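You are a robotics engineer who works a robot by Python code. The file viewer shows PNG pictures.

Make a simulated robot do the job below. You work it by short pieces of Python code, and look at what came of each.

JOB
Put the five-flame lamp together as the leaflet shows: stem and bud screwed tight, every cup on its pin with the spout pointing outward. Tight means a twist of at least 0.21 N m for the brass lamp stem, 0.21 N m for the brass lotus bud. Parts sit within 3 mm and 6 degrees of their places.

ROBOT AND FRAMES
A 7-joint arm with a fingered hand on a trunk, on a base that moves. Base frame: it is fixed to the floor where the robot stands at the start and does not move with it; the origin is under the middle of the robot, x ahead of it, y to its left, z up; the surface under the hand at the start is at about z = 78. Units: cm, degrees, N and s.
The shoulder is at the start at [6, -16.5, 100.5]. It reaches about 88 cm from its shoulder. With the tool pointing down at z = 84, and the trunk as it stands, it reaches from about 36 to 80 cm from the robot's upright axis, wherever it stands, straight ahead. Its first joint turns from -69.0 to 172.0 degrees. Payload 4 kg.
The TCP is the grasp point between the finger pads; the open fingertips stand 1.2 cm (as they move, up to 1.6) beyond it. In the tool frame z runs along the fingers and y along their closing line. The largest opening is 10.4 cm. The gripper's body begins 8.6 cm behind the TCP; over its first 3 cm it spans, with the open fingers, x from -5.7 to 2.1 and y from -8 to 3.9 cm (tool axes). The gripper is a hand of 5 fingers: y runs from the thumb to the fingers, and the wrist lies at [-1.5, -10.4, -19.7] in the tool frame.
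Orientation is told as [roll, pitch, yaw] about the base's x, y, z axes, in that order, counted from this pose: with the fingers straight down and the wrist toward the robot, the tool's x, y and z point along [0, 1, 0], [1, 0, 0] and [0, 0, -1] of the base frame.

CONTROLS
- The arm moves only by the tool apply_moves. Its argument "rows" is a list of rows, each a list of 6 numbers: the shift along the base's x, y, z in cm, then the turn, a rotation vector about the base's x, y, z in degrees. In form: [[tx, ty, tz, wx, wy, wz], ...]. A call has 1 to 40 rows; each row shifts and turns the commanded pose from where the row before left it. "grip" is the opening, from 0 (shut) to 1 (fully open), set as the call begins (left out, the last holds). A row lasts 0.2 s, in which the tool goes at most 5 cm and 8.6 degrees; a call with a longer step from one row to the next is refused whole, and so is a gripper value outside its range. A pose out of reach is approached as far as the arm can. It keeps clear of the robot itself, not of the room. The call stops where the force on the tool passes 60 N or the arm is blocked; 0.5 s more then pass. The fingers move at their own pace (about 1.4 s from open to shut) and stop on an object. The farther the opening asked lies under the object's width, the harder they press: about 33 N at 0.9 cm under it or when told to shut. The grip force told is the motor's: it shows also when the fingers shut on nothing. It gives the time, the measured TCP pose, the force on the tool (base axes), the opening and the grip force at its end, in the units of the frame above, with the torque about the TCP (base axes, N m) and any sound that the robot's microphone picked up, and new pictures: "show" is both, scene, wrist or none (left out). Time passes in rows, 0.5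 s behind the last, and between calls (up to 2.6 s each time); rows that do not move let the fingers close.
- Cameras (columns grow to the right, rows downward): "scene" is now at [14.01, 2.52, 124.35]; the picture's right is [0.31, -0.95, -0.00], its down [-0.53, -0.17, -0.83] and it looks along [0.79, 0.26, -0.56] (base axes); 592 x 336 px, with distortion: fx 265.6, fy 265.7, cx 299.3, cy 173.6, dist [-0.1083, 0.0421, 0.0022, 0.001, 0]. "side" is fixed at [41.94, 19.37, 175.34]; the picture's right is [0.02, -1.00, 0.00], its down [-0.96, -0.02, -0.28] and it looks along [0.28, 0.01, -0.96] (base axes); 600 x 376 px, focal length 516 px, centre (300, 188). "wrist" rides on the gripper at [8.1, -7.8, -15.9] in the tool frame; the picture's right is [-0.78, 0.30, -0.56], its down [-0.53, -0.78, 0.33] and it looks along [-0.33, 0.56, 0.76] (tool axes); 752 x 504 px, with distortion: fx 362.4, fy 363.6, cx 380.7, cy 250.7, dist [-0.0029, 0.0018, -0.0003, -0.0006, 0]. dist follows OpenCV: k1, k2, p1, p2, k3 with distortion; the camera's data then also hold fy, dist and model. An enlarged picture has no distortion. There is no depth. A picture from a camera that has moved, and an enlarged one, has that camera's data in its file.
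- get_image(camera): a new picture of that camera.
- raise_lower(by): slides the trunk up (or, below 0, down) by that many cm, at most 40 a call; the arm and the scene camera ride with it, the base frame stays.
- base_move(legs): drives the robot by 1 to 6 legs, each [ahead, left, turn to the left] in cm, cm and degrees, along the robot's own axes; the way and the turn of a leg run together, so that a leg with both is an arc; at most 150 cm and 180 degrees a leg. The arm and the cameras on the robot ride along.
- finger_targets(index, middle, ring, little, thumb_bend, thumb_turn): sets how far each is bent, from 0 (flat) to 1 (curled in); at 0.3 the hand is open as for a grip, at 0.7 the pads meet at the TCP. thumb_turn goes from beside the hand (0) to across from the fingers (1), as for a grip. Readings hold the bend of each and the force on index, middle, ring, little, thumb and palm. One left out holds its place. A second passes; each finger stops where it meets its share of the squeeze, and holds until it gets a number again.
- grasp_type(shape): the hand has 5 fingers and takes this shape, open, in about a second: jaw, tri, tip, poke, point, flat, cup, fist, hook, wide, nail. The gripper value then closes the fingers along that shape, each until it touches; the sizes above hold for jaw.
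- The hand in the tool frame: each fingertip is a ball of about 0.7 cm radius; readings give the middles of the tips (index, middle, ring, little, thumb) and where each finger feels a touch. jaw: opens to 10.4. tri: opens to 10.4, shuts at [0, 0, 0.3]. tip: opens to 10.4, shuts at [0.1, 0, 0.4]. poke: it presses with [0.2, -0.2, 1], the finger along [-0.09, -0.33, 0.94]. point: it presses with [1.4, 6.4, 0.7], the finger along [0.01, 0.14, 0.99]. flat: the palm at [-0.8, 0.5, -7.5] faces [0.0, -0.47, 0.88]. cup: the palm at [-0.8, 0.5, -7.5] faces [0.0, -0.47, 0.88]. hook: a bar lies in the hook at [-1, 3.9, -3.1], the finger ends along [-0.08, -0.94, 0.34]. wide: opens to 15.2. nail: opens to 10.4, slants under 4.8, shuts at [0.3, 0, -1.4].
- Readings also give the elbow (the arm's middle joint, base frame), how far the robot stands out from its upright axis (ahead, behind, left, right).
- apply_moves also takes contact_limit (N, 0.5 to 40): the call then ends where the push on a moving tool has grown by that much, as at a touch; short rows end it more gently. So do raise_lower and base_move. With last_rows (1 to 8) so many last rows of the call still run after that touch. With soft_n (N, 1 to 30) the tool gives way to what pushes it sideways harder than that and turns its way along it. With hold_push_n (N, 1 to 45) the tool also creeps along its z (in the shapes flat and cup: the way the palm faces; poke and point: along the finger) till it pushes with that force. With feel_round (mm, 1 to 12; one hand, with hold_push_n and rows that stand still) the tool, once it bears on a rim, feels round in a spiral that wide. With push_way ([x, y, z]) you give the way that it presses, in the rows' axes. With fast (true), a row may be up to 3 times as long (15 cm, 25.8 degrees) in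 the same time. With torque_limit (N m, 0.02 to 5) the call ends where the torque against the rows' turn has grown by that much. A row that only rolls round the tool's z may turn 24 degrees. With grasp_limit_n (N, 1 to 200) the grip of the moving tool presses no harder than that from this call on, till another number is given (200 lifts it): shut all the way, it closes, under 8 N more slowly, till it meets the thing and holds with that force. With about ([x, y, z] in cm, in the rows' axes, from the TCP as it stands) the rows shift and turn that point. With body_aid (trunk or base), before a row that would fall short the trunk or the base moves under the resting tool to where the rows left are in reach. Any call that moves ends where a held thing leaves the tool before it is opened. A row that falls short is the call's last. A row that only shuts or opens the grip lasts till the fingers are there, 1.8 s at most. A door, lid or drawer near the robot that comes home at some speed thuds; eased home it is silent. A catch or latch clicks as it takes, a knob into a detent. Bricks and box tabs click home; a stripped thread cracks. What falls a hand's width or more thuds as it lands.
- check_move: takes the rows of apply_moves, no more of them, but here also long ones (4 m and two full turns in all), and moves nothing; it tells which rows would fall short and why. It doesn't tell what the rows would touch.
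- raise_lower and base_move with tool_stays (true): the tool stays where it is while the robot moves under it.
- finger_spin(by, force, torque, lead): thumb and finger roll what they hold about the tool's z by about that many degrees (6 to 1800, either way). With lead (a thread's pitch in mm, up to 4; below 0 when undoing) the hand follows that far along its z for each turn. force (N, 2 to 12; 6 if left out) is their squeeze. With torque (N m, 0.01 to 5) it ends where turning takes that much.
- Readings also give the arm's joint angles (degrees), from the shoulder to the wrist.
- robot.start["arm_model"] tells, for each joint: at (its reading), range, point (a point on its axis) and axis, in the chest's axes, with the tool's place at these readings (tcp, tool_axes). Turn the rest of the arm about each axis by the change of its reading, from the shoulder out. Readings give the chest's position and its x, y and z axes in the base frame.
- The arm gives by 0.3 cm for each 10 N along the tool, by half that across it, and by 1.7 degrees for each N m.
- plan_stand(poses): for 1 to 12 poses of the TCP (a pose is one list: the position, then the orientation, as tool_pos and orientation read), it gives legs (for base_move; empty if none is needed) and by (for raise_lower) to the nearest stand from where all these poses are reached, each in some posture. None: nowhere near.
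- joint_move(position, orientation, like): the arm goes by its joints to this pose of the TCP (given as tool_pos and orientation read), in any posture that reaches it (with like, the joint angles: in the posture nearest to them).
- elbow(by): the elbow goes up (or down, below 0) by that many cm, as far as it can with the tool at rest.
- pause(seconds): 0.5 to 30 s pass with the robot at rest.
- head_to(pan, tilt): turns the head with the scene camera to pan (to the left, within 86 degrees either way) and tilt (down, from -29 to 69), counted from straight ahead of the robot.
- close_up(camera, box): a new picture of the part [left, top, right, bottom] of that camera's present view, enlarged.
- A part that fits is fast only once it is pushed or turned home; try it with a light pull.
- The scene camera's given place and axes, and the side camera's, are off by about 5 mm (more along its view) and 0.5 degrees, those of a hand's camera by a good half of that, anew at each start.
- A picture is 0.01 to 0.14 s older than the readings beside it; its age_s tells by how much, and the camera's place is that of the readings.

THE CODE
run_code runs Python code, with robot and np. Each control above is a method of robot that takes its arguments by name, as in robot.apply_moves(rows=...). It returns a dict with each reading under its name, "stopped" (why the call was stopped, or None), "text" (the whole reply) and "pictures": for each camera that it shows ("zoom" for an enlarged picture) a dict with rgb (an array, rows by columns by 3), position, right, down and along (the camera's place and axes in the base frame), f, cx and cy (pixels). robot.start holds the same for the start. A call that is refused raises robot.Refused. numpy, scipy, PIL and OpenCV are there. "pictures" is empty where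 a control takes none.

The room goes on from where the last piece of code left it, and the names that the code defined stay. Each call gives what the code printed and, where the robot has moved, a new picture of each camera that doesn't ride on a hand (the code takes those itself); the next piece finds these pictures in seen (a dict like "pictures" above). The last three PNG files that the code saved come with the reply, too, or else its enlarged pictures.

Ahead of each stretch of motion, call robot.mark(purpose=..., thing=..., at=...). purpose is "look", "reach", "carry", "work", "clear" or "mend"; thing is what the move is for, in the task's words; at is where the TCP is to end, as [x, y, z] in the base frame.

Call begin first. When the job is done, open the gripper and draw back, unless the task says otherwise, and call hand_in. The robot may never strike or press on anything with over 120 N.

Request:
begin()

```text
The code runs in /workdir/runs/start0.
time_s: 0.0
tool_pos: [45.41, -10.89, 104.89]
orientation: [0.0, 0.1, 0.0]
contact_force: [-0.2, -0.3, -0.2]
moment: [0.03, -0.01, 0.01]
finger_gap: 10.37
gripper_force: 0.1
shape: jaw
bend: [0.3, 0.3, 0.3, 0.3, 0.3, 0.97]
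finger forces: [0.0, 0.1, 0.0, 0.1, 0.0, 0.0]
fingertips: [[0.63, 5.78, 0.3], [-1.07, 5.89, 0.47], [-2.8, 5.92, -0.04], [-4.3, 5.76, -1.93], [0.03, -5.92, 0.25]]
joint angles: [99.5, 41.6, -52.0, 117.1, 79.1, -115.4, 66.1]
elbow: [32.06, -37.81, 106.07]
trunk travel left (down, up): [-50.0, 41.0]
robot x, y, heading: [-0.38, 0.07, -0.2]
stands out: [53.0, 24.0, 24.0, 45.9]
chest position: [0.32, -0.23, 100.49]
chest axes: [[1.0, 0.0, -0.0023], [0.0, 1.0, 0.0024], [0.0023, -0.0024, 1.0]]
head pan, tilt: [18.0, 33.9]
at 0 s; pictures: scene, side
```

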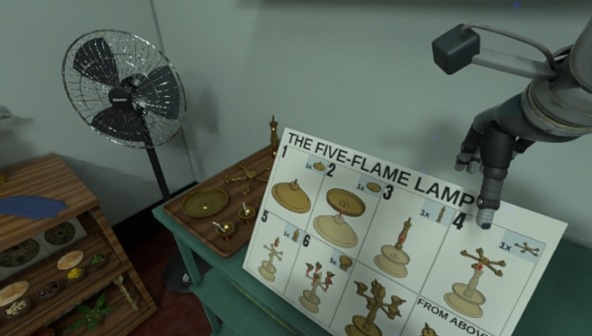

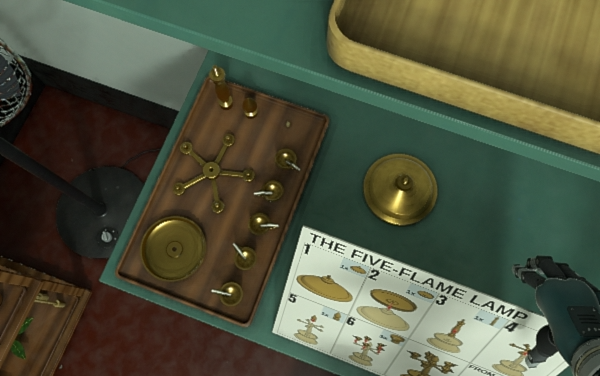

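```python
import os
from PIL import Image
print(robot.start.keys())
print(robot.start['arm_model'])
for k,v in robot.start['pictures'].items():
    print(k,{a:b for a,b in v.items() if a!='rgb'})
def save(p,name):
    Image.fromarray(p['rgb'] if isinstance(p,dict) else p).save(name)
r=robot.close_up(camera='scene',box=[230,110,580,336]); save(r['pictures']['zoom'],'a.png'); print(r['text'],{a:b for a,b in r['pictures']['zoom'].items() if a!='rgb'},r['pictures']['zoom']['rgb'].shape)
r=robot.close_up(camera='side',box=[100,50,350,340]); save(r['pictures']['zoom'],'b.png')
r=robot.close_up(camera='side',box=[260,210,600,376]); save(r['pictures']['zoom'],'c.png')
```

```text
dict_keys(['stopped', 'text', 'time_s', 'tool_pos', 'orientation', 'contact_force', 'moment', 'finger_gap', 'gripper_force', 'shape', 'bend', 'finger forces', 'fingertips', 'joint angles', 'elbow', 'trunk travel left (down, up)', 'robot x, y, heading', 'stands out', 'chest position', 'chest axes', 'head pan, tilt', 'pictures', 'arm_model'])
{'at': [99.46, 41.63, -52.0, 117.14, 79.13, -115.39, 66.15], 'range': [[-66.0, 170.0], [-23.0, 147.0], [-147.0, 147.0], [2.0, 144.0], [-164.0, 164.0], [-115.0, 115.0], [-172.0, 172.0]], 'point': [[5.76, -9.26, 0.03], [5.76, -16.26, 0.04], [13.28, -23.03, 1.33], [31.65, -37.65, 5.72], [33.66, -29.81, 12.3], [34.36, -11.78, 24.47], [37.68, -11.8, 20.09]], 'axis': [[0.0, -1.0, 0.0024], [0.1667, -0.0024, -0.986], [0.737, -0.664, 0.1262], [-0.5347, -0.4585, 0.7099], [0.0318, 0.8285, 0.5591], [0.7285, -0.4022, 0.5546], [0.6046, -0.0033, -0.7965]], 'slides': [False, False, False, False, False, False, False], 'tcp': [44.87, -10.36, 4.77], 'tool_axes': [[0.0001, 1.0, -0.0041], [1.0, 0.0, 0.0035], [0.0035, -0.0041, -1.0]]}
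scene {'position': array([ 14.01,   2.52, 124.35]), 'right': array([ 0.3083, -0.9513, -0.003 ]), 'down': array([-0.5319, -0.1698, -0.8296]), 'along': array([ 0.7887,  0.2574, -0.5583]), 'f': 265.6, 'cx': 299.3, 'cy': 173.6, 'fy': 265.7, 'dist': array([-0.1083,  0.0421,  0.0022,  0.001 ,  0.    ]), 'model': 'radial', 'age_s': 0.021}
wrist {'position': array([ 37.41,  -2.84, 121.01]), 'right': array([ 0.2964, -0.7766,  0.5559]), 'down': array([-0.7779, -0.534 , -0.3313]), 'along': array([ 0.5541, -0.3343, -0.7624]), 'f': 362.4, 'cx': 380.7, 'cy': 250.7, 'fy': 363.6, 'dist': array([-0.0029,  0.0018, -0.0003, -0.0006,  0.    ]), 'model': 'radial', 'age_s': 0.017}
side {'position': array([ 41.94,  19.37, 175.34]), 'right': array([ 0.018 , -0.9998,  0.    ]), 'down': array([-0.9601, -0.0173, -0.2792]), 'along': array([ 0.2792,  0.005 , -0.9602]), 'f': 516.5, 'cx': 300.0, 'cy': 188.0, 'age_s': 0.079}
1.39 times; it has an f, cx and cy of its own {'position': array([ 14.01,   2.52, 124.35]), 'right': array([ 0.3083, -0.9513, -0.003 ]), 'down': array([-0.5319, -0.1698, -0.8296]), 'along': array([ 0.7887,  0.2574, -0.5583]), 'f': 369.6, 'cx': 136.9, 'cy': 96.0, 'age_s': 0.021} (335, 592, 3)
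at 0 s; pictures: a.png, b.png, c.png
```

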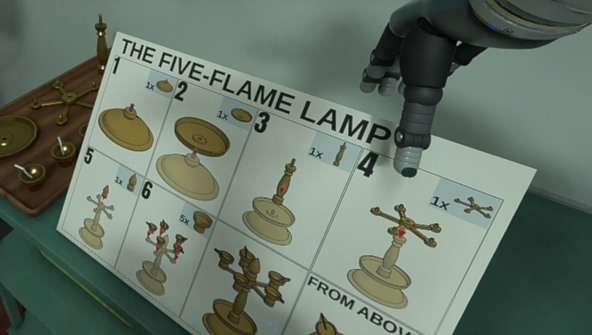

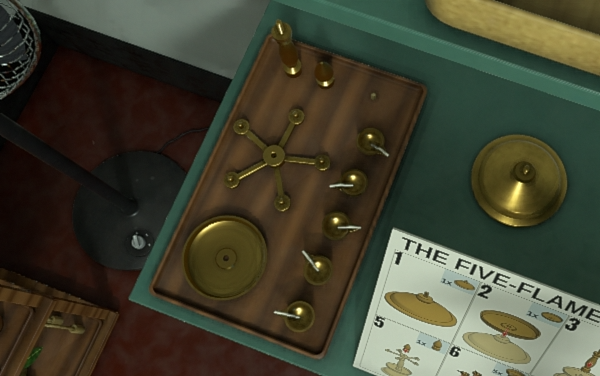

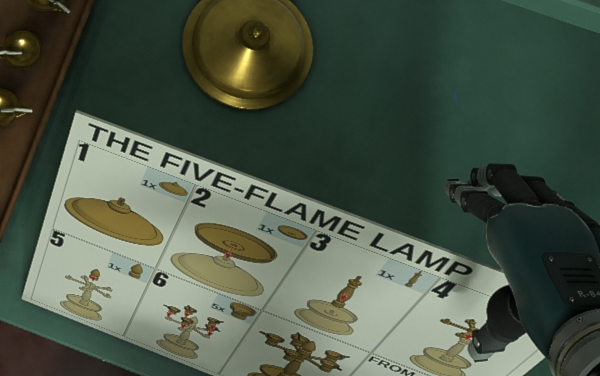

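```python
def zoom(cam,box,name=None,sc=2):
    r=robot.close_up(camera=cam,box=box); p=r['pictures']['zoom']
    if name:
        im=Image.fromarray(p['rgb']); im=im.resize((im.width*sc,im.height*sc),Image.LANCZOS); im.save(name)
    return p
zoom('scene',[240,140,420,250],'a.png')
zoom('scene',[240,220,480,336],'b.png')
r=robot.get_image(camera='wrist'); print(r['text']); save(r['pictures']['wrist'],'c.png')
```

```text
taken
at 0 s; pictures: a.png, b.png, c.png
```

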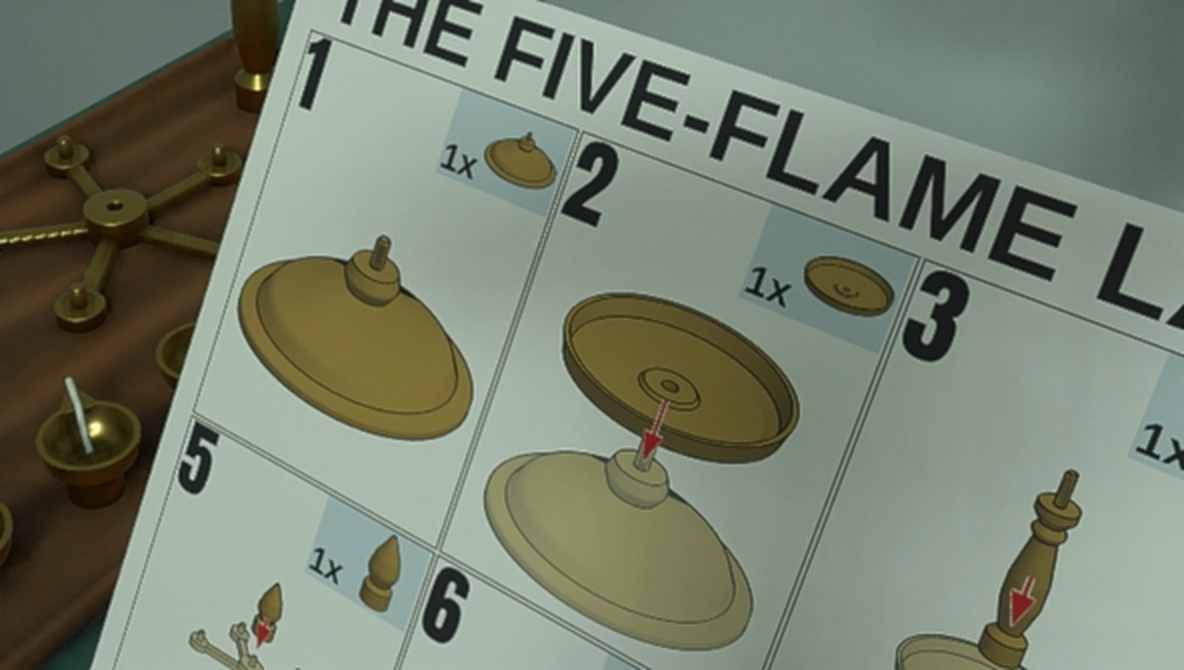

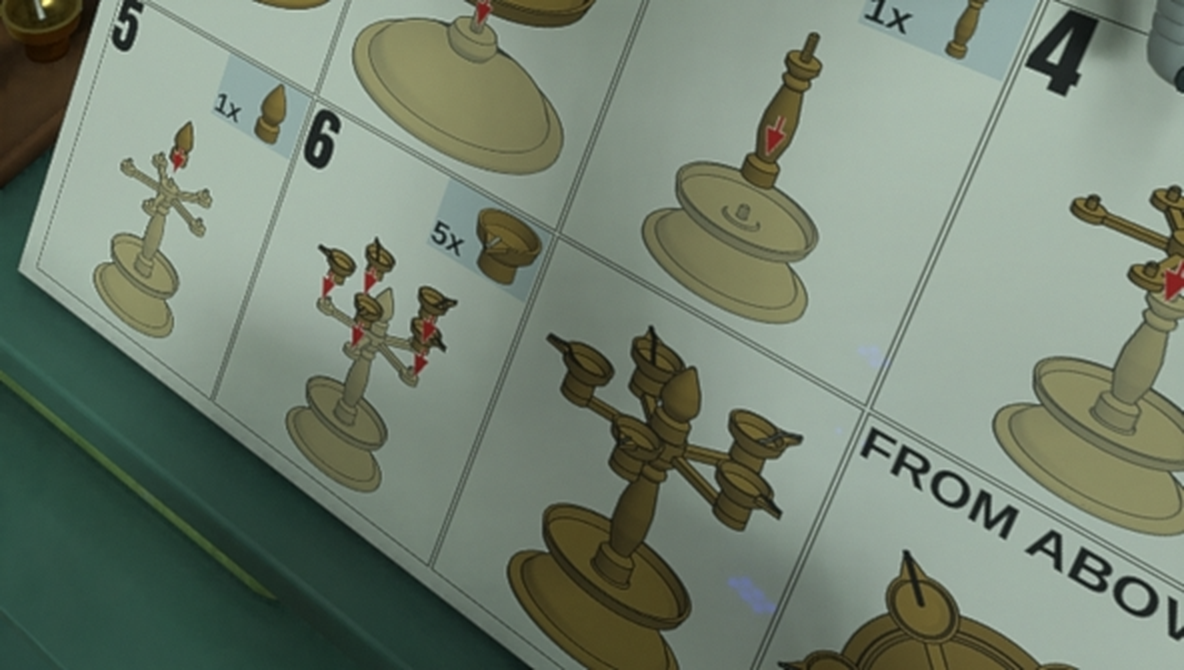

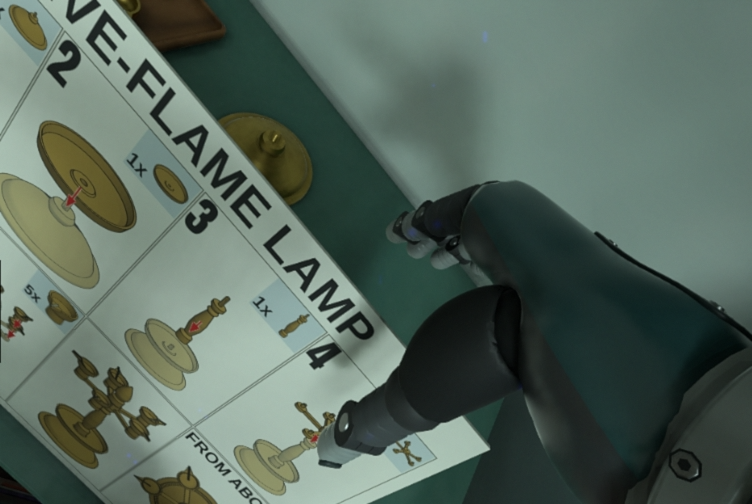

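```python
import cv2
def ray(p,u,v):
    f=p['f']; fy=p.get('fy',f)
    if 'dist' in p and p['dist'] is not None:
        K=np.array([[f,0,p['cx']],[0,fy,p['cy']],[0,0,1.]])
        x,y=cv2.undistortPointsIter(np.array([[[u,v]]],float),K,np.array(p['dist'],float),None,None,(3,100,1e-10))[0,0]
    else:
        x=(u-p['cx'])/f; y=(v-p['cy'])/fy
    d=np.array(p['along'])+x*np.array(p['right'])+y*np.array(p['down'])
    return np.array(p['position'],float),d/np.linalg.norm(d)
def proj(p,X):
    X=np.atleast_2d(np.array(X,float))-p['position']
    c=np.stack([X@p['right'],X@p['down'],X@p['along']],1)
    f=p['f']; fy=p.get('fy',f)
    x=c[:,0]/c[:,2]; y=c[:,1]/c[:,2]
    if 'dist' in p and p['dist'] is not None:
        k1,k2,p1,p2,k3=p['dist']; r2=x*x+y*y
        rad=1+k1*r2+k2*r2*r2+k3*r2**3
        x,y=x*rad+2*p1*x*y+p2*(r2+2*x*x), y*rad+p1*(r2+2*y*y)+2*p2*x*y
    return np.squeeze(np.stack([f*x+p['cx'],fy*y+p['cy']],1))
def onz(p,u,v,z):
    o,d=ray(p,u,v); return o+d*(z-o[2])/d[2]
def tri(*obs):
    A=np.zeros((3,3));b=np.zeros(3);R=[]
    for p,u,v in obs:
        o,d=ray(p,u,v); M=np.eye(3)-np.outer(d,d); A+=M; b+=M@o; R.append((o,M))
    X=np.linalg.solve(A,b)
    return X,[round(float(np.linalg.norm(M@(X-o))),2) for o,M in R]
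def zoom(cam,box,name=None,sc=2):
    r=robot.close_up(camera=cam,box=box); p=dict(r['pictures']['zoom'])
    if sc!=1:
        im=Image.fromarray(p['rgb']); im=im.resize((im.width*sc,im.height*sc),Image.LANCZOS)
        p['rgb']=np.array(im); p['f']*=sc; p['cx']=(p['cx']+.5)*sc-.5; p['cy']=(p['cy']+.5)*sc-.5
        if 'fy' in p: p['fy']*=sc
    if name: save(p,name)
    return p
np.set_printoptions(precision=2,suppress=True,linewidth=160)
zs1=zoom('scene',[150,105,310,265],'a.png')
zd1=zoom('side',[160,55,320,160],'b.png')
zd2=zoom('side',[130,135,320,315],'c.png')
```

```text
at 0 s; pictures: a.png, b.png, c.png
```

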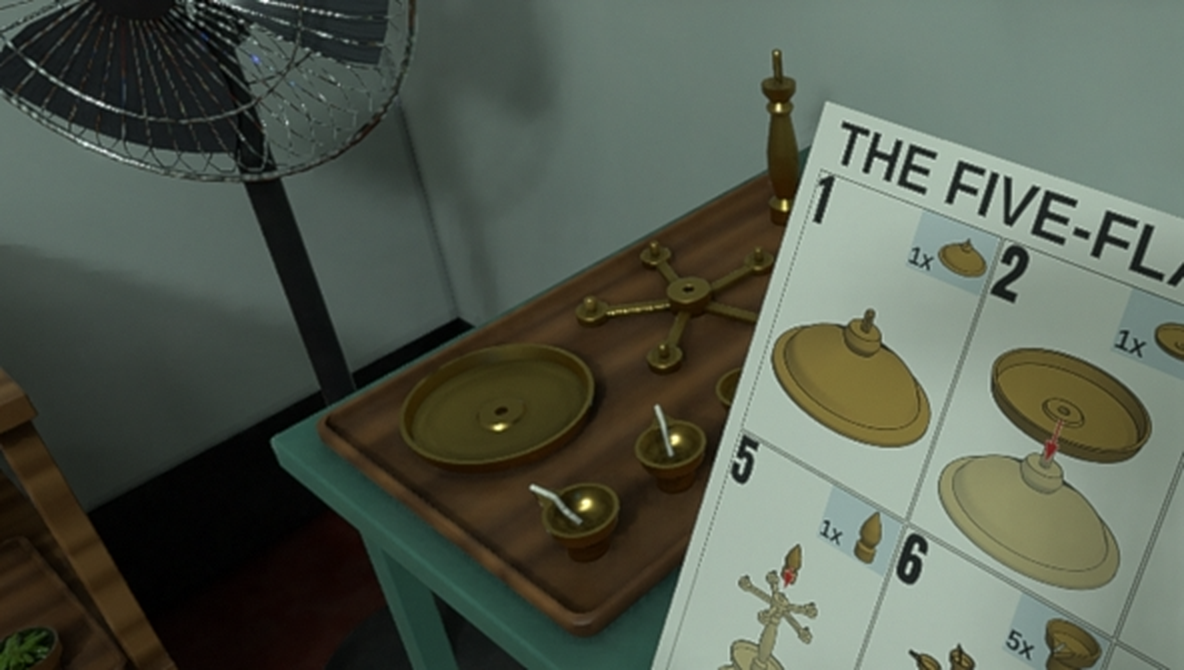

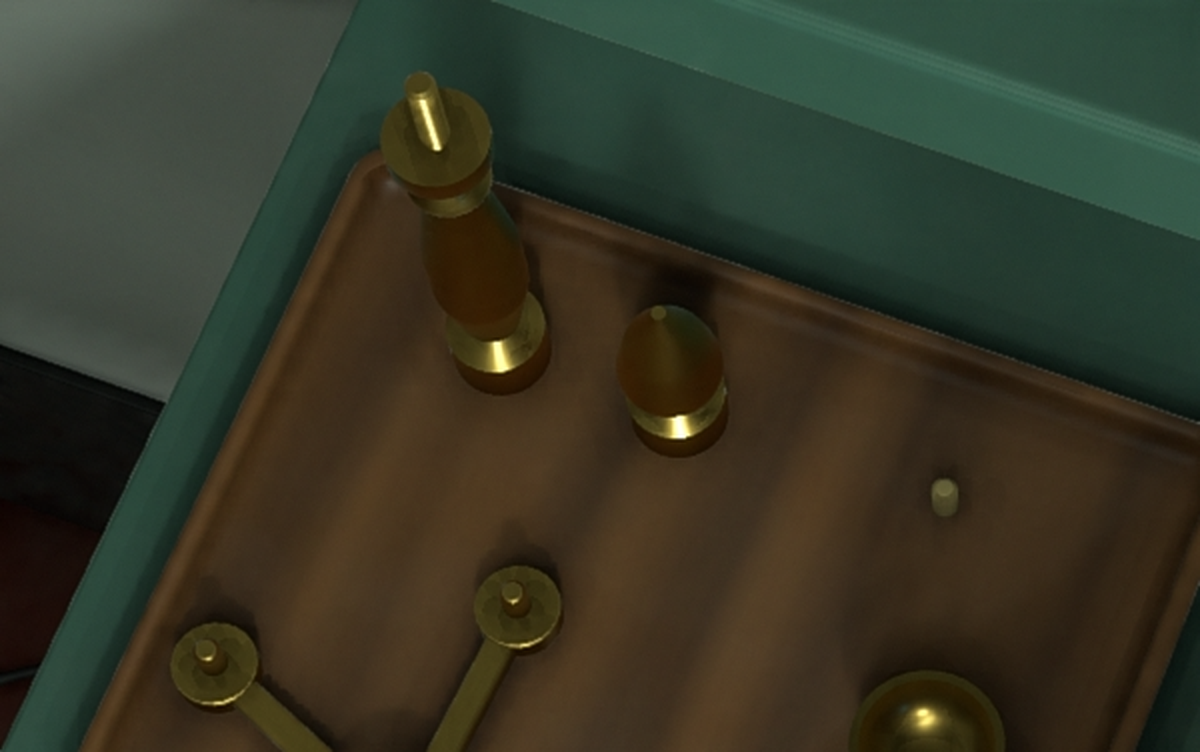

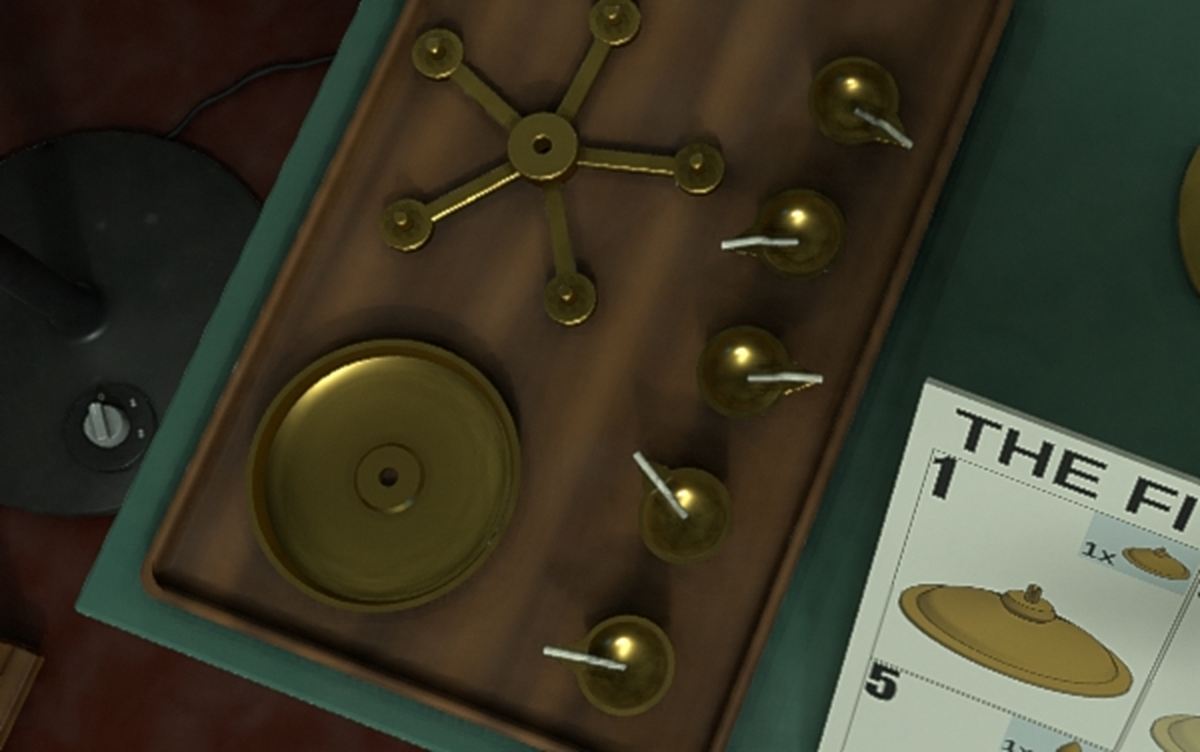

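```python
print('dish hole',tri((zs1,502,410),(zd2,389,477)))
print('spider hole',tri((zs1,688,289),(zd2,542,145)))
print('pin a',tri((zs1,590,299),(zd2,401,217)))
print('pin b',tri((zs1,664,347),(zd2,567,292)))
print('pin c',tri((zs1,654,245),(zd2,434,46)))
print('stem tip',tri((zs1,776,52),(zd1,420,85)))
print('stem collar',tri((zs1,778,82),(zd1,436,137)))
print('cup1',tri((zs1,581,510),(zd2,625,664)))
print('cup2',tri((zs1,671,446),(zd2,686,514)))
print('wick1',tri((zs1,532,487),(zd2,545,651)))
print('wick2',tri((zs1,657,406),(zd2,637,454)))
print('table corner',tri((zs1,272,437),(zd2,77,607)))
print('leaf corner',tri((zs1,826,102),(zd2,926,380)))
S=robot.start['pictures']
print('leaf corner2',tri((S['scene'],567,224),(S['wrist'],489,449)))
zd3=zoom('side',[350,140,450,235],'a.png')
zw1=zoom('wrist',[200,90,340,220],'b.png')
zd4=zoom('side',[180,0,600,200],'c.png')
```

```text
dish hole (array([57.72, 43.44, 78.2 ]), [0.0, 0.0])
spider hole (array([73.34, 37.44, 79.1 ]), [0.06, 0.06])
pin a (array([69.66, 43.7 , 79.27]), [0.04, 0.04])
pin b (array([66.28, 35.81, 79.04]), [0.03, 0.03])
pin c (array([78.17, 42.89, 79.17]), [0.06, 0.06])
stem tip (array([88.25, 35.55, 92.64]), [0.1, 0.1])
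stem collar (array([88.19, 35.52, 90.12]), [0.09, 0.09])
cup1 (array([49.39, 31.98, 80.61]), [0.01, 0.01])
cup2 (array([55.93, 29.71, 80.39]), [0.05, 0.05])
wick1 (array([49.86, 35.4 , 80.92]), [0.0, 0.0])
wick2 (array([58.47, 31.94, 80.92]), [0.05, 0.05])
table corner (array([51.76, 57.25, 77.13]), [0.01, 0.01])
leaf corner (array([ 57.16,  19.31, 103.75]), [0.08, 0.08])
leaf corner2 (array([ 41.83, -19.87, 104.83]), [0.58, 0.58])
at 0 s; pictures: a.png, b.png, c.png
```

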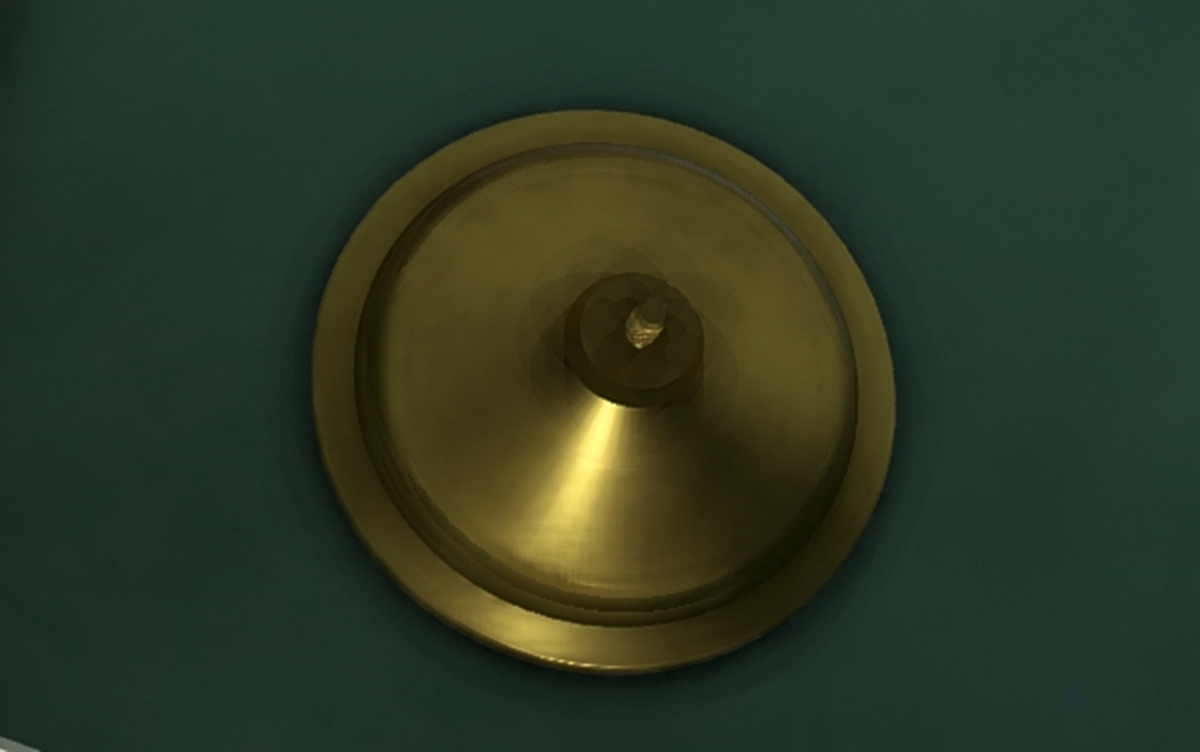

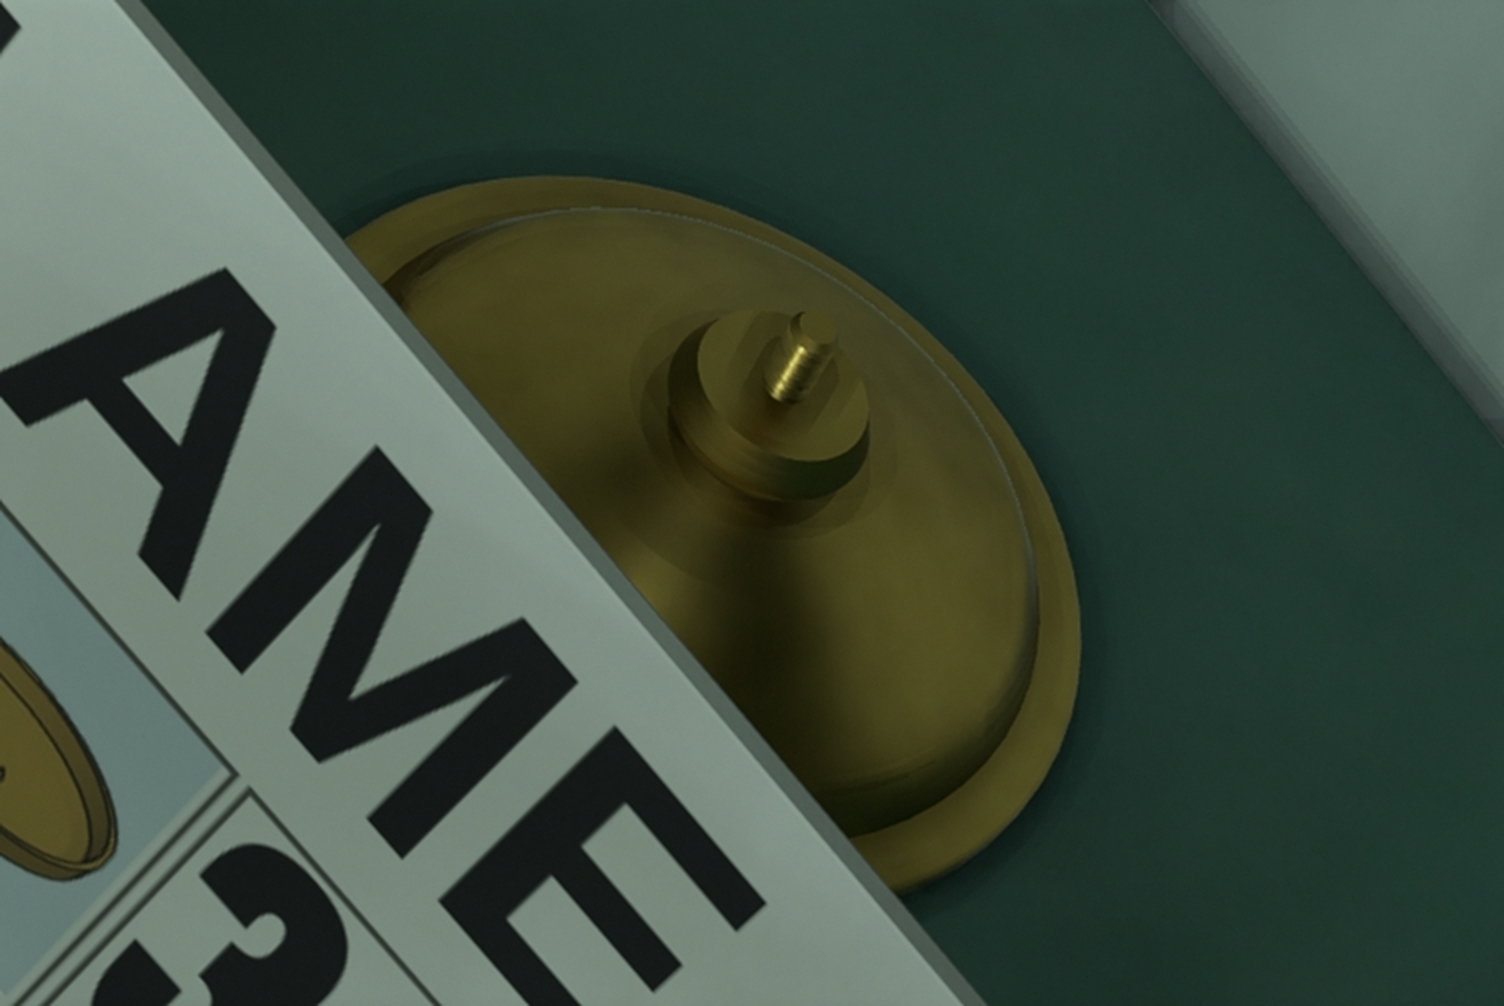

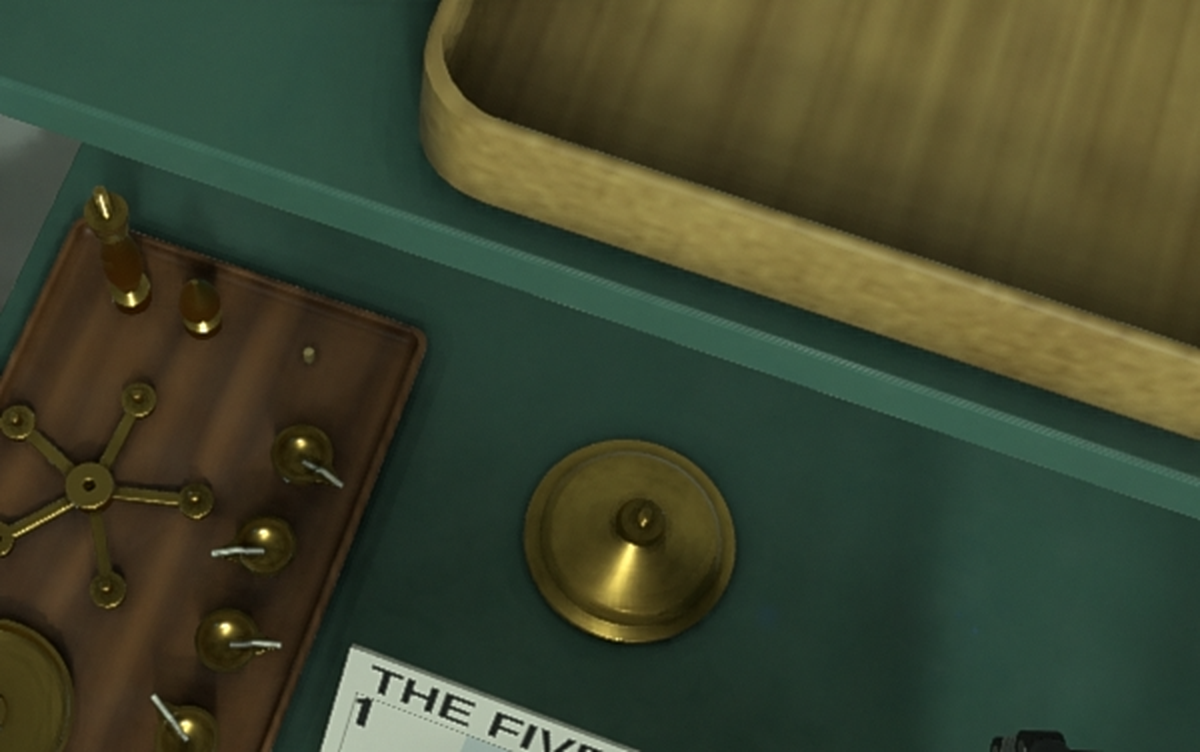

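```python
print('foot stud tip',tri((zw1,814,331),(zd3,651,313)))
print('foot collar',tri((zw1,783,385),(zd3,640,333)))
print('leaf bottom',tri((S['scene'],243,267),(S['side'],272,332)))
robot.mark(purpose='look',thing='shelf over the table',at=[45.4,-10.9,104.9])
r=robot.head_to(pan=0,tilt=5); print(r['text']); sc2=r['pictures']['scene']
print({a:b for a,b in sc2.items() if a!='rgb'})
Image.fromarray(sc2['rgb']).resize((1184,672),Image.LANCZOS).save('a.png')
```

```text
foot stud tip (array([70.71, -0.01, 83.48]), [0.11, 0.11])
foot collar (array([70.68, -0.04, 81.97]), [0.1, 0.1])
leaf bottom (array([42.96, 24.44, 77.88]), [0.05, 0.05])
time_s: 1.3
tool_pos: [45.37, -10.89, 104.9]
orientation: [0.1, 0.1, 0.0]
contact_force: [-0.2, -1.0, -0.6]
moment: [-0.01, -0.04, -0.02]
finger_gap: 10.37
gripper_force: 0.0
shape: jaw
bend: [0.3, 0.3, 0.3, 0.3, 0.3, 0.97]
finger forces: [0.0, 0.0, 0.0, 0.0, 0.0, 0.1]
fingertips: [[0.63, 5.78, 0.3], [-1.07, 5.89, 0.47], [-2.8, 5.92, -0.04], [-4.3, 5.76, -1.93], [0.03, -5.92, 0.25]]
joint angles: [99.5, 41.6, -51.9, 117.2, 79.2, -115.4, 66.2]
elbow: [32.06, -37.81, 106.07]
trunk travel left (down, up): [-50.0, 41.0]
robot x, y, heading: [-0.38, 0.07, -0.2]
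stands out: [52.9, 24.0, 24.0, 45.9]
chest position: [0.31, -0.24, 100.49]
chest axes: [[1.0, 0.0, -0.0023], [0.0, 1.0, 0.0024], [0.0023, -0.0024, 1.0]]
head pan, tilt: [0.0, 5.0]
{'position': array([ 14.84,  -0.31, 129.15]), 'right': array([ 0., -1., -0.]), 'down': array([-0.09,  0.  , -1.  ]), 'along': array([ 1.  ,  0.  , -0.09]), 'f': 265.6, 'cx': 299.3, 'cy': 173.6, 'fy': 265.7, 'dist': array([-0.11,  0.04,  0.  ,  0.  ,  0.  ]), 'model': 'radial', 'age_s': 0.028}
at 1 s; pictures: scene, side, a.png
```

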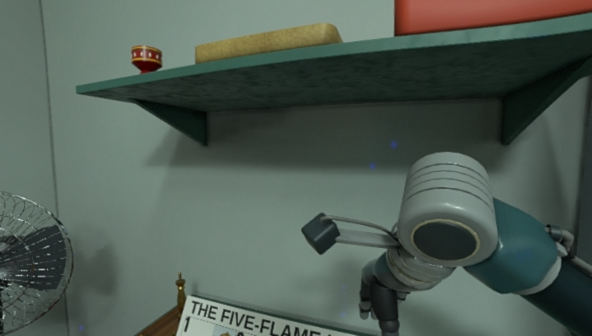

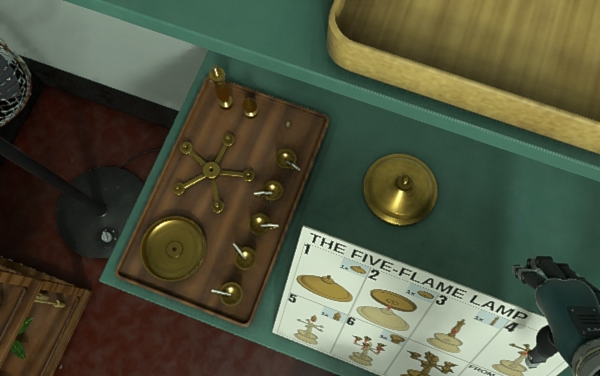

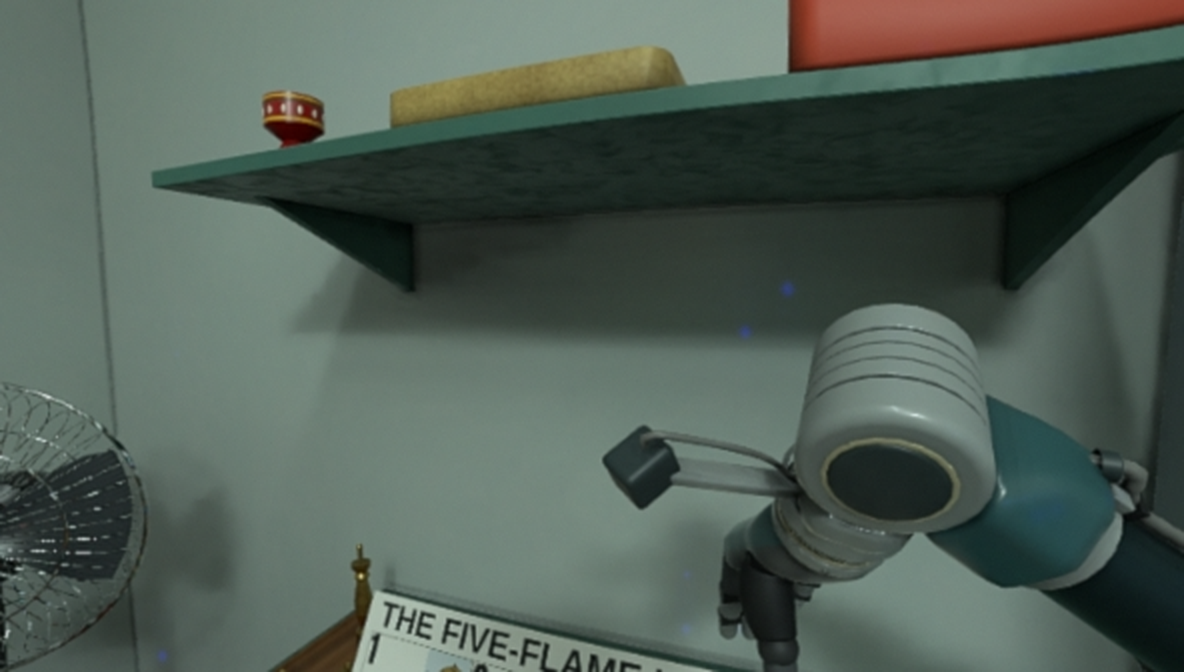

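```python
def plane(p,a,b):
    o,d1=ray(p,*a);_,d2=ray(p,*b); n=np.cross(d1,d2); return o,n/np.linalg.norm(n)
o,n=plane(zd4,(0,115),(1200,520))
for uv in [(77,93),(200,74),(400,49),(590,30)]:
    oo,d=ray(sc2,*uv); t=(o-oo)@n/(d@n); print('shelf low edge',oo+t*d)
print('wall', onz(zw1,1160,5,77.3),onz(zw1,1500,440,77.3))
print('table',onz(S['side'],99,282,77.3),onz(S['side'],208,52,77.3),onz(S['side'],340,375,77.3))
print('bracket',onz(sc2,207,112,141),onz(sc2,502,98,141))
for n_,uv in dict(c1=(625,664),c2=(686,514),c3=(744,371),c4=(801,232),c5=(854,101)).items(): print(n_,onz(zd2,*uv,80.5))
for n_,uv in dict(c1=(545,651),c2=(637,454),c3=(822,380),c4=(723,245),c5=(911,146)).items(): print(n_,'wick',onz(zd2,*uv,80.9))
print('bud base',onz(zd1,679,410,77.8),'stem base',onz(zd1,502,347,77.8))
print('stem base',tri((zs1,783,215),(zd1,502,347)))
print('bud tip',[onz(zd1,658,313,z) for z in (82,83,84,85)])
print('foot dia',onz(zd3,313,380,77.6),onz(zd3,895,400,77.6))
print('dish dia',onz(zd2,249,474,79),onz(zd2,520,474,79))
print('cup dia',onz(zd2,577,664,80.5),onz(zd2,674,664,80.5))
print('stem collar dia',onz(zd1,381,137,90.1),onz(zd1,491,137,90.1))
print('bud dia',onz(zd1,618,365,81),onz(zd1,723,365,81))
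print('hub dia',onz(zd2,508,145,79.1),onz(zd2,577,145,79.1))
```

```text
shelf low edge [ 69.61  47.71 141.88]
shelf low edge [ 58.49  16.05 141.73]
shelf low edge [ 48.19 -12.93 141.82]
shelf low edge [ 42.02 -30.53 141.73]
wall [90.   -1.25 77.3 ] [ 85.87 -12.39  77.3 ]
table [51.39 57.28 77.3 ] [100.41  40.12  77.3 ] [35.75 12.1  77.3 ]
bracket [ 96.89  28.35 141.  ] [ 72.53 -45.85 141.  ]
c1 [49.41 31.98 80.5 ]
c2 [55.94 29.66 80.5 ]
c3 [62.41 27.36 80.5 ]
c4 [68.94 25.01 80.5 ]
c5 [75.32 22.76 80.5 ]
c1 wick [49.86 35.41 80.9 ]
c2 wick [58.5 31.9 80.9]
c3 wick [61.98 23.83 80.9 ]
c4 wick [68.15 28.51 80.9 ]
c5 wick [73.04 20.06 80.9 ]
bud base [86.34 30.24 77.8 ] stem base [88.22 35.44 77.8 ]
stem base (array([88.13, 35.64, 77.78]), [0.23, 0.23])
bud tip [array([87.34, 30.49, 82.  ]), array([86.85, 30.37, 83.  ]), array([86.36, 30.25, 84.  ]), array([85.88, 30.13, 85.  ])]
foot dia [70.6   7.33 77.6 ] [70.34 -7.13 77.6 ]
dish dia [57.61 49.55 79.  ] [57.83 37.37 79.  ]
cup dia [49.37 34.06 80.5 ] [49.44 29.87 80.5 ]
stem collar dia [88.22 36.85 90.1 ] [88.27 34.03 90.1 ]
bud dia [86.22 31.65 81.  ] [86.27 28.72 81.  ]
hub dia [73.34 38.98 79.1 ] [73.4  35.75 79.1 ]
at 1 s; pictures: none, as the robot has not moved
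```

```python
from scipy.spatial.transform import Rotation as Rot
from scipy.optimize import least_squares
AM=robot.start['arm_model']
q0=np.array(AM['at']); PT=np.array(AM['point']); AX=np.array(AM['axis']); AX/=np.linalg.norm(AX,axis=1)[:,None]
RNG=np.array(AM['range']); TCP0=np.array(AM['tcp']); 
R0=np.array(AM['tool_axes']).T; U_,_,V_=np.linalg.svd(R0); R0=U_@V_
RD=np.array([[0,1,0],[1,0,0],[0,0,-1.]]).T
def rv(a,t):
    K=np.array([[0,-a[2],a[1]],[a[2],0,-a[0]],[-a[1],a[0],0]]); return np.eye(3)+np.sin(t)*K+(1-np.cos(t))*K@K
def Rz(d): return rv([0,0,1.],np.radians(d))
def Rori(o): return Rot.from_euler('xyz',o,degrees=True).as_matrix()@RD
def fk(q):
    R=np.eye(3);t=np.zeros(3);P=[];A=[]
    for i in range(7):
        P.append(R@PT[i]+t);A.append(R@AX[i])
        Ri=rv(AX[i],np.radians(q[i]-q0[i])); t=t+R@(PT[i]-Ri@PT[i]); R=R@Ri
    return R@TCP0+t,R@R0,np.array(P),np.array(A)
def jac(q):
    p,R,P,A=fk(q); J=np.vstack([np.cross(A,p-P).T,A.T*20]); return p,R,P,A,J
def ik(p_t,R_t,q,it=60,qpref=None,k=0.0):
    q=np.array(q,float)
    for _ in range(it):
        p,R,P,A,J=jac(q)
        e=np.r_[p_t-p,20*Rot.from_matrix(R_t@R.T).as_rotvec()]
        if np.linalg.norm(e)<0.02: return q,True
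        W=np.ones(7)
        for __ in range(2):
            Jw=J*W; dq=np.degrees(W*(Jw.T@np.linalg.solve(Jw@Jw.T+0.5*np.eye(6),e)))
            hit=((q<=RNG[:,0]+1e-6)&(dq<0))|((q>=RNG[:,1]-1e-6)&(dq>0))
            if not hit.any(): break
            W[hit]=0
        m=np.abs(dq).max(); 
        if m>15: dq*=15/m
        q=np.clip(q+dq,RNG[:,0],RNG[:,1])
    return q,False
TA=-19.5; RT=Rz(TA)
def T2B(u,v,z): return RT@np.array([u,v,z],float)
def B2T(p): return np.array(p,float)@RT
print(fk(np.zeros(7))[2],fk(np.zeros(7))[3],fk(np.zeros(7))[0],fk(np.zeros(7))[1])
for n_,p in dict(foot=[70.7,0,82],dish=[57.72,43.44,78.2],spider=[73.34,37.44,79.1],stem=[88.2,35.5,90.1],bud=[86.3,30.25,84],c1=[49.41,31.98,80.5],c5=[75.32,22.76,80.5],l1=[57.16,19.31,103.75],l2=[41.83,-19.87,104.8],l3=[42.96,24.44,77.9],wall=[90,-1.25,77],tab=[51.4,57.3,77],shelf=[58.49,16.05,141.7],br1=[96.89,28.35,141],br2=[72.5,-45.8,141]).items(): print(n_,B2T(p))
print('fan base',B2T(onz(S['side'],95,213,3)))
print(robot.check_move(rows=[[0,0,5,0,0,0],[20,10,0,0,0,-60]]))
poses=[[70.7,0,84,0,0,-60],[88.2,35.5,90,0,0,-20],[57.7,43.4,79,0,0,-20],[49.4,32,80,0,0,-20],[70.7,0,105,0,0,-20]]
print(robot.plan_stand(poses=poses))
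```

```text
[[  5.76  -9.26   0.03]
 [  5.75 -16.26   0.05]
 [  5.78 -16.28 -10.15]
 [  7.84 -16.34 -33.95]
 [  5.87 -16.36 -44.19]
 [  5.91 -16.42 -65.95]
 [  5.92 -16.43 -71.45]] [[ 0. -1.  0.]
 [-1. -0. -0.]
 [ 0. -0. -1.]
 [-0. -1.  0.]
 [ 0. -0. -1.]
 [-0. -1.  0.]
 [ 0. -0. -1.]] [  2.43 -14.97 -88.01] [[-0.   0.8 -0.6]
 [ 1.  -0.  -0. ]
 [-0.  -0.6 -0.8]]
foot [66.64 23.6  82.  ]
dish [39.91 60.22 78.2 ]
spider [56.64 59.77 79.1 ]
stem [71.29 62.91 90.1 ]
bud [71.25 57.32 84.  ]
c1 [35.9  46.64 80.5 ]
c5 [63.4 46.6 80.5]
l1 [ 47.44  37.28 103.75]
l2 [ 46.06  -4.77 104.8 ]
l3 [32.34 37.38 77.9 ]
wall [85.25 28.86 77.  ]
tab [29.32 71.17 77.  ]
shelf [ 49.78  34.65 141.7 ]
br1 [ 81.87  59.07 141.  ]
br2 [ 83.63 -18.97 141.  ]
fan base [ 47.01 112.49   3.  ]
{'stopped': None, 'text': 'every row is in reach\nfingertips at the last pose, as now bent (base frame): [[68.7, -5.5, 109.8], [67.2, -6.4, 109.7], [65.8, -7.3, 110.1], [64.4, -7.9, 112.0], [62.3, 4.3, 109.9]]', 'every row is in reach': '', 'fingertips at the last pose, as now bent (base frame)': [[68.7, -5.5, 109.8], [67.2, -6.4, 109.7], [65.8, -7.3, 110.1], [64.4, -7.9, 112.0], [62.3, 4.3, 109.9]], 'pictures': {}}
{'stopped': None, 'text': 'legs: [[15.0, 30.0, 0.0], [0.0, 0.0, 15.0]]\nby: 10.0', 'legs': [[15.0, 30.0, 0.0], [0.0, 0.0, 15.0]], 'by': 10.0, 'pictures': {}}
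at 1 s; pictures: scene, side
```

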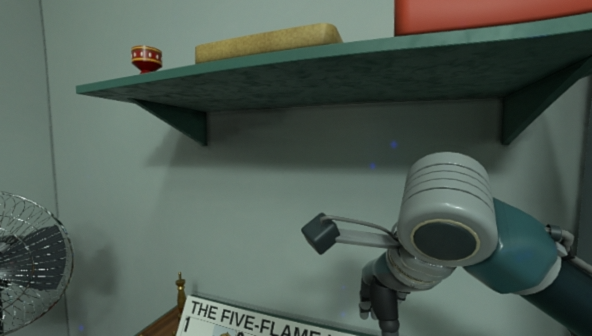

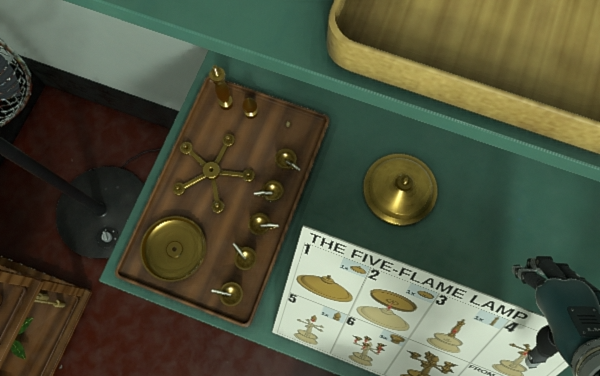

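```python
robot.mark(purpose='look',thing='floor and rack left of the table',at=[45.4,-10.9,104.9])
r=robot.head_to(pan=58,tilt=48); sc3=r['pictures']['scene']
print({a:b for a,b in sc3.items() if a!='rgb'})
Image.fromarray(sc3['rgb']).resize((1184,672),Image.LANCZOS).save('a.png')
Image.fromarray(S['scene']['rgb']).resize((1184,672),Image.LANCZOS).save('b.png')
```

```text
{'position': array([  9.58,   6.6 , 122.24]), 'right': array([ 0.85, -0.53, -0.  ]), 'down': array([-0.39, -0.63, -0.67]), 'along': array([ 0.35,  0.57, -0.74]), 'f': 265.6, 'cx': 299.3, 'cy': 173.6, 'fy': 265.7, 'dist': array([-0.11,  0.04,  0.  ,  0.  ,  0.  ]), 'model': 'radial', 'age_s': 0.033}
at 3 s; pictures: scene, side, a.png, b.png
```

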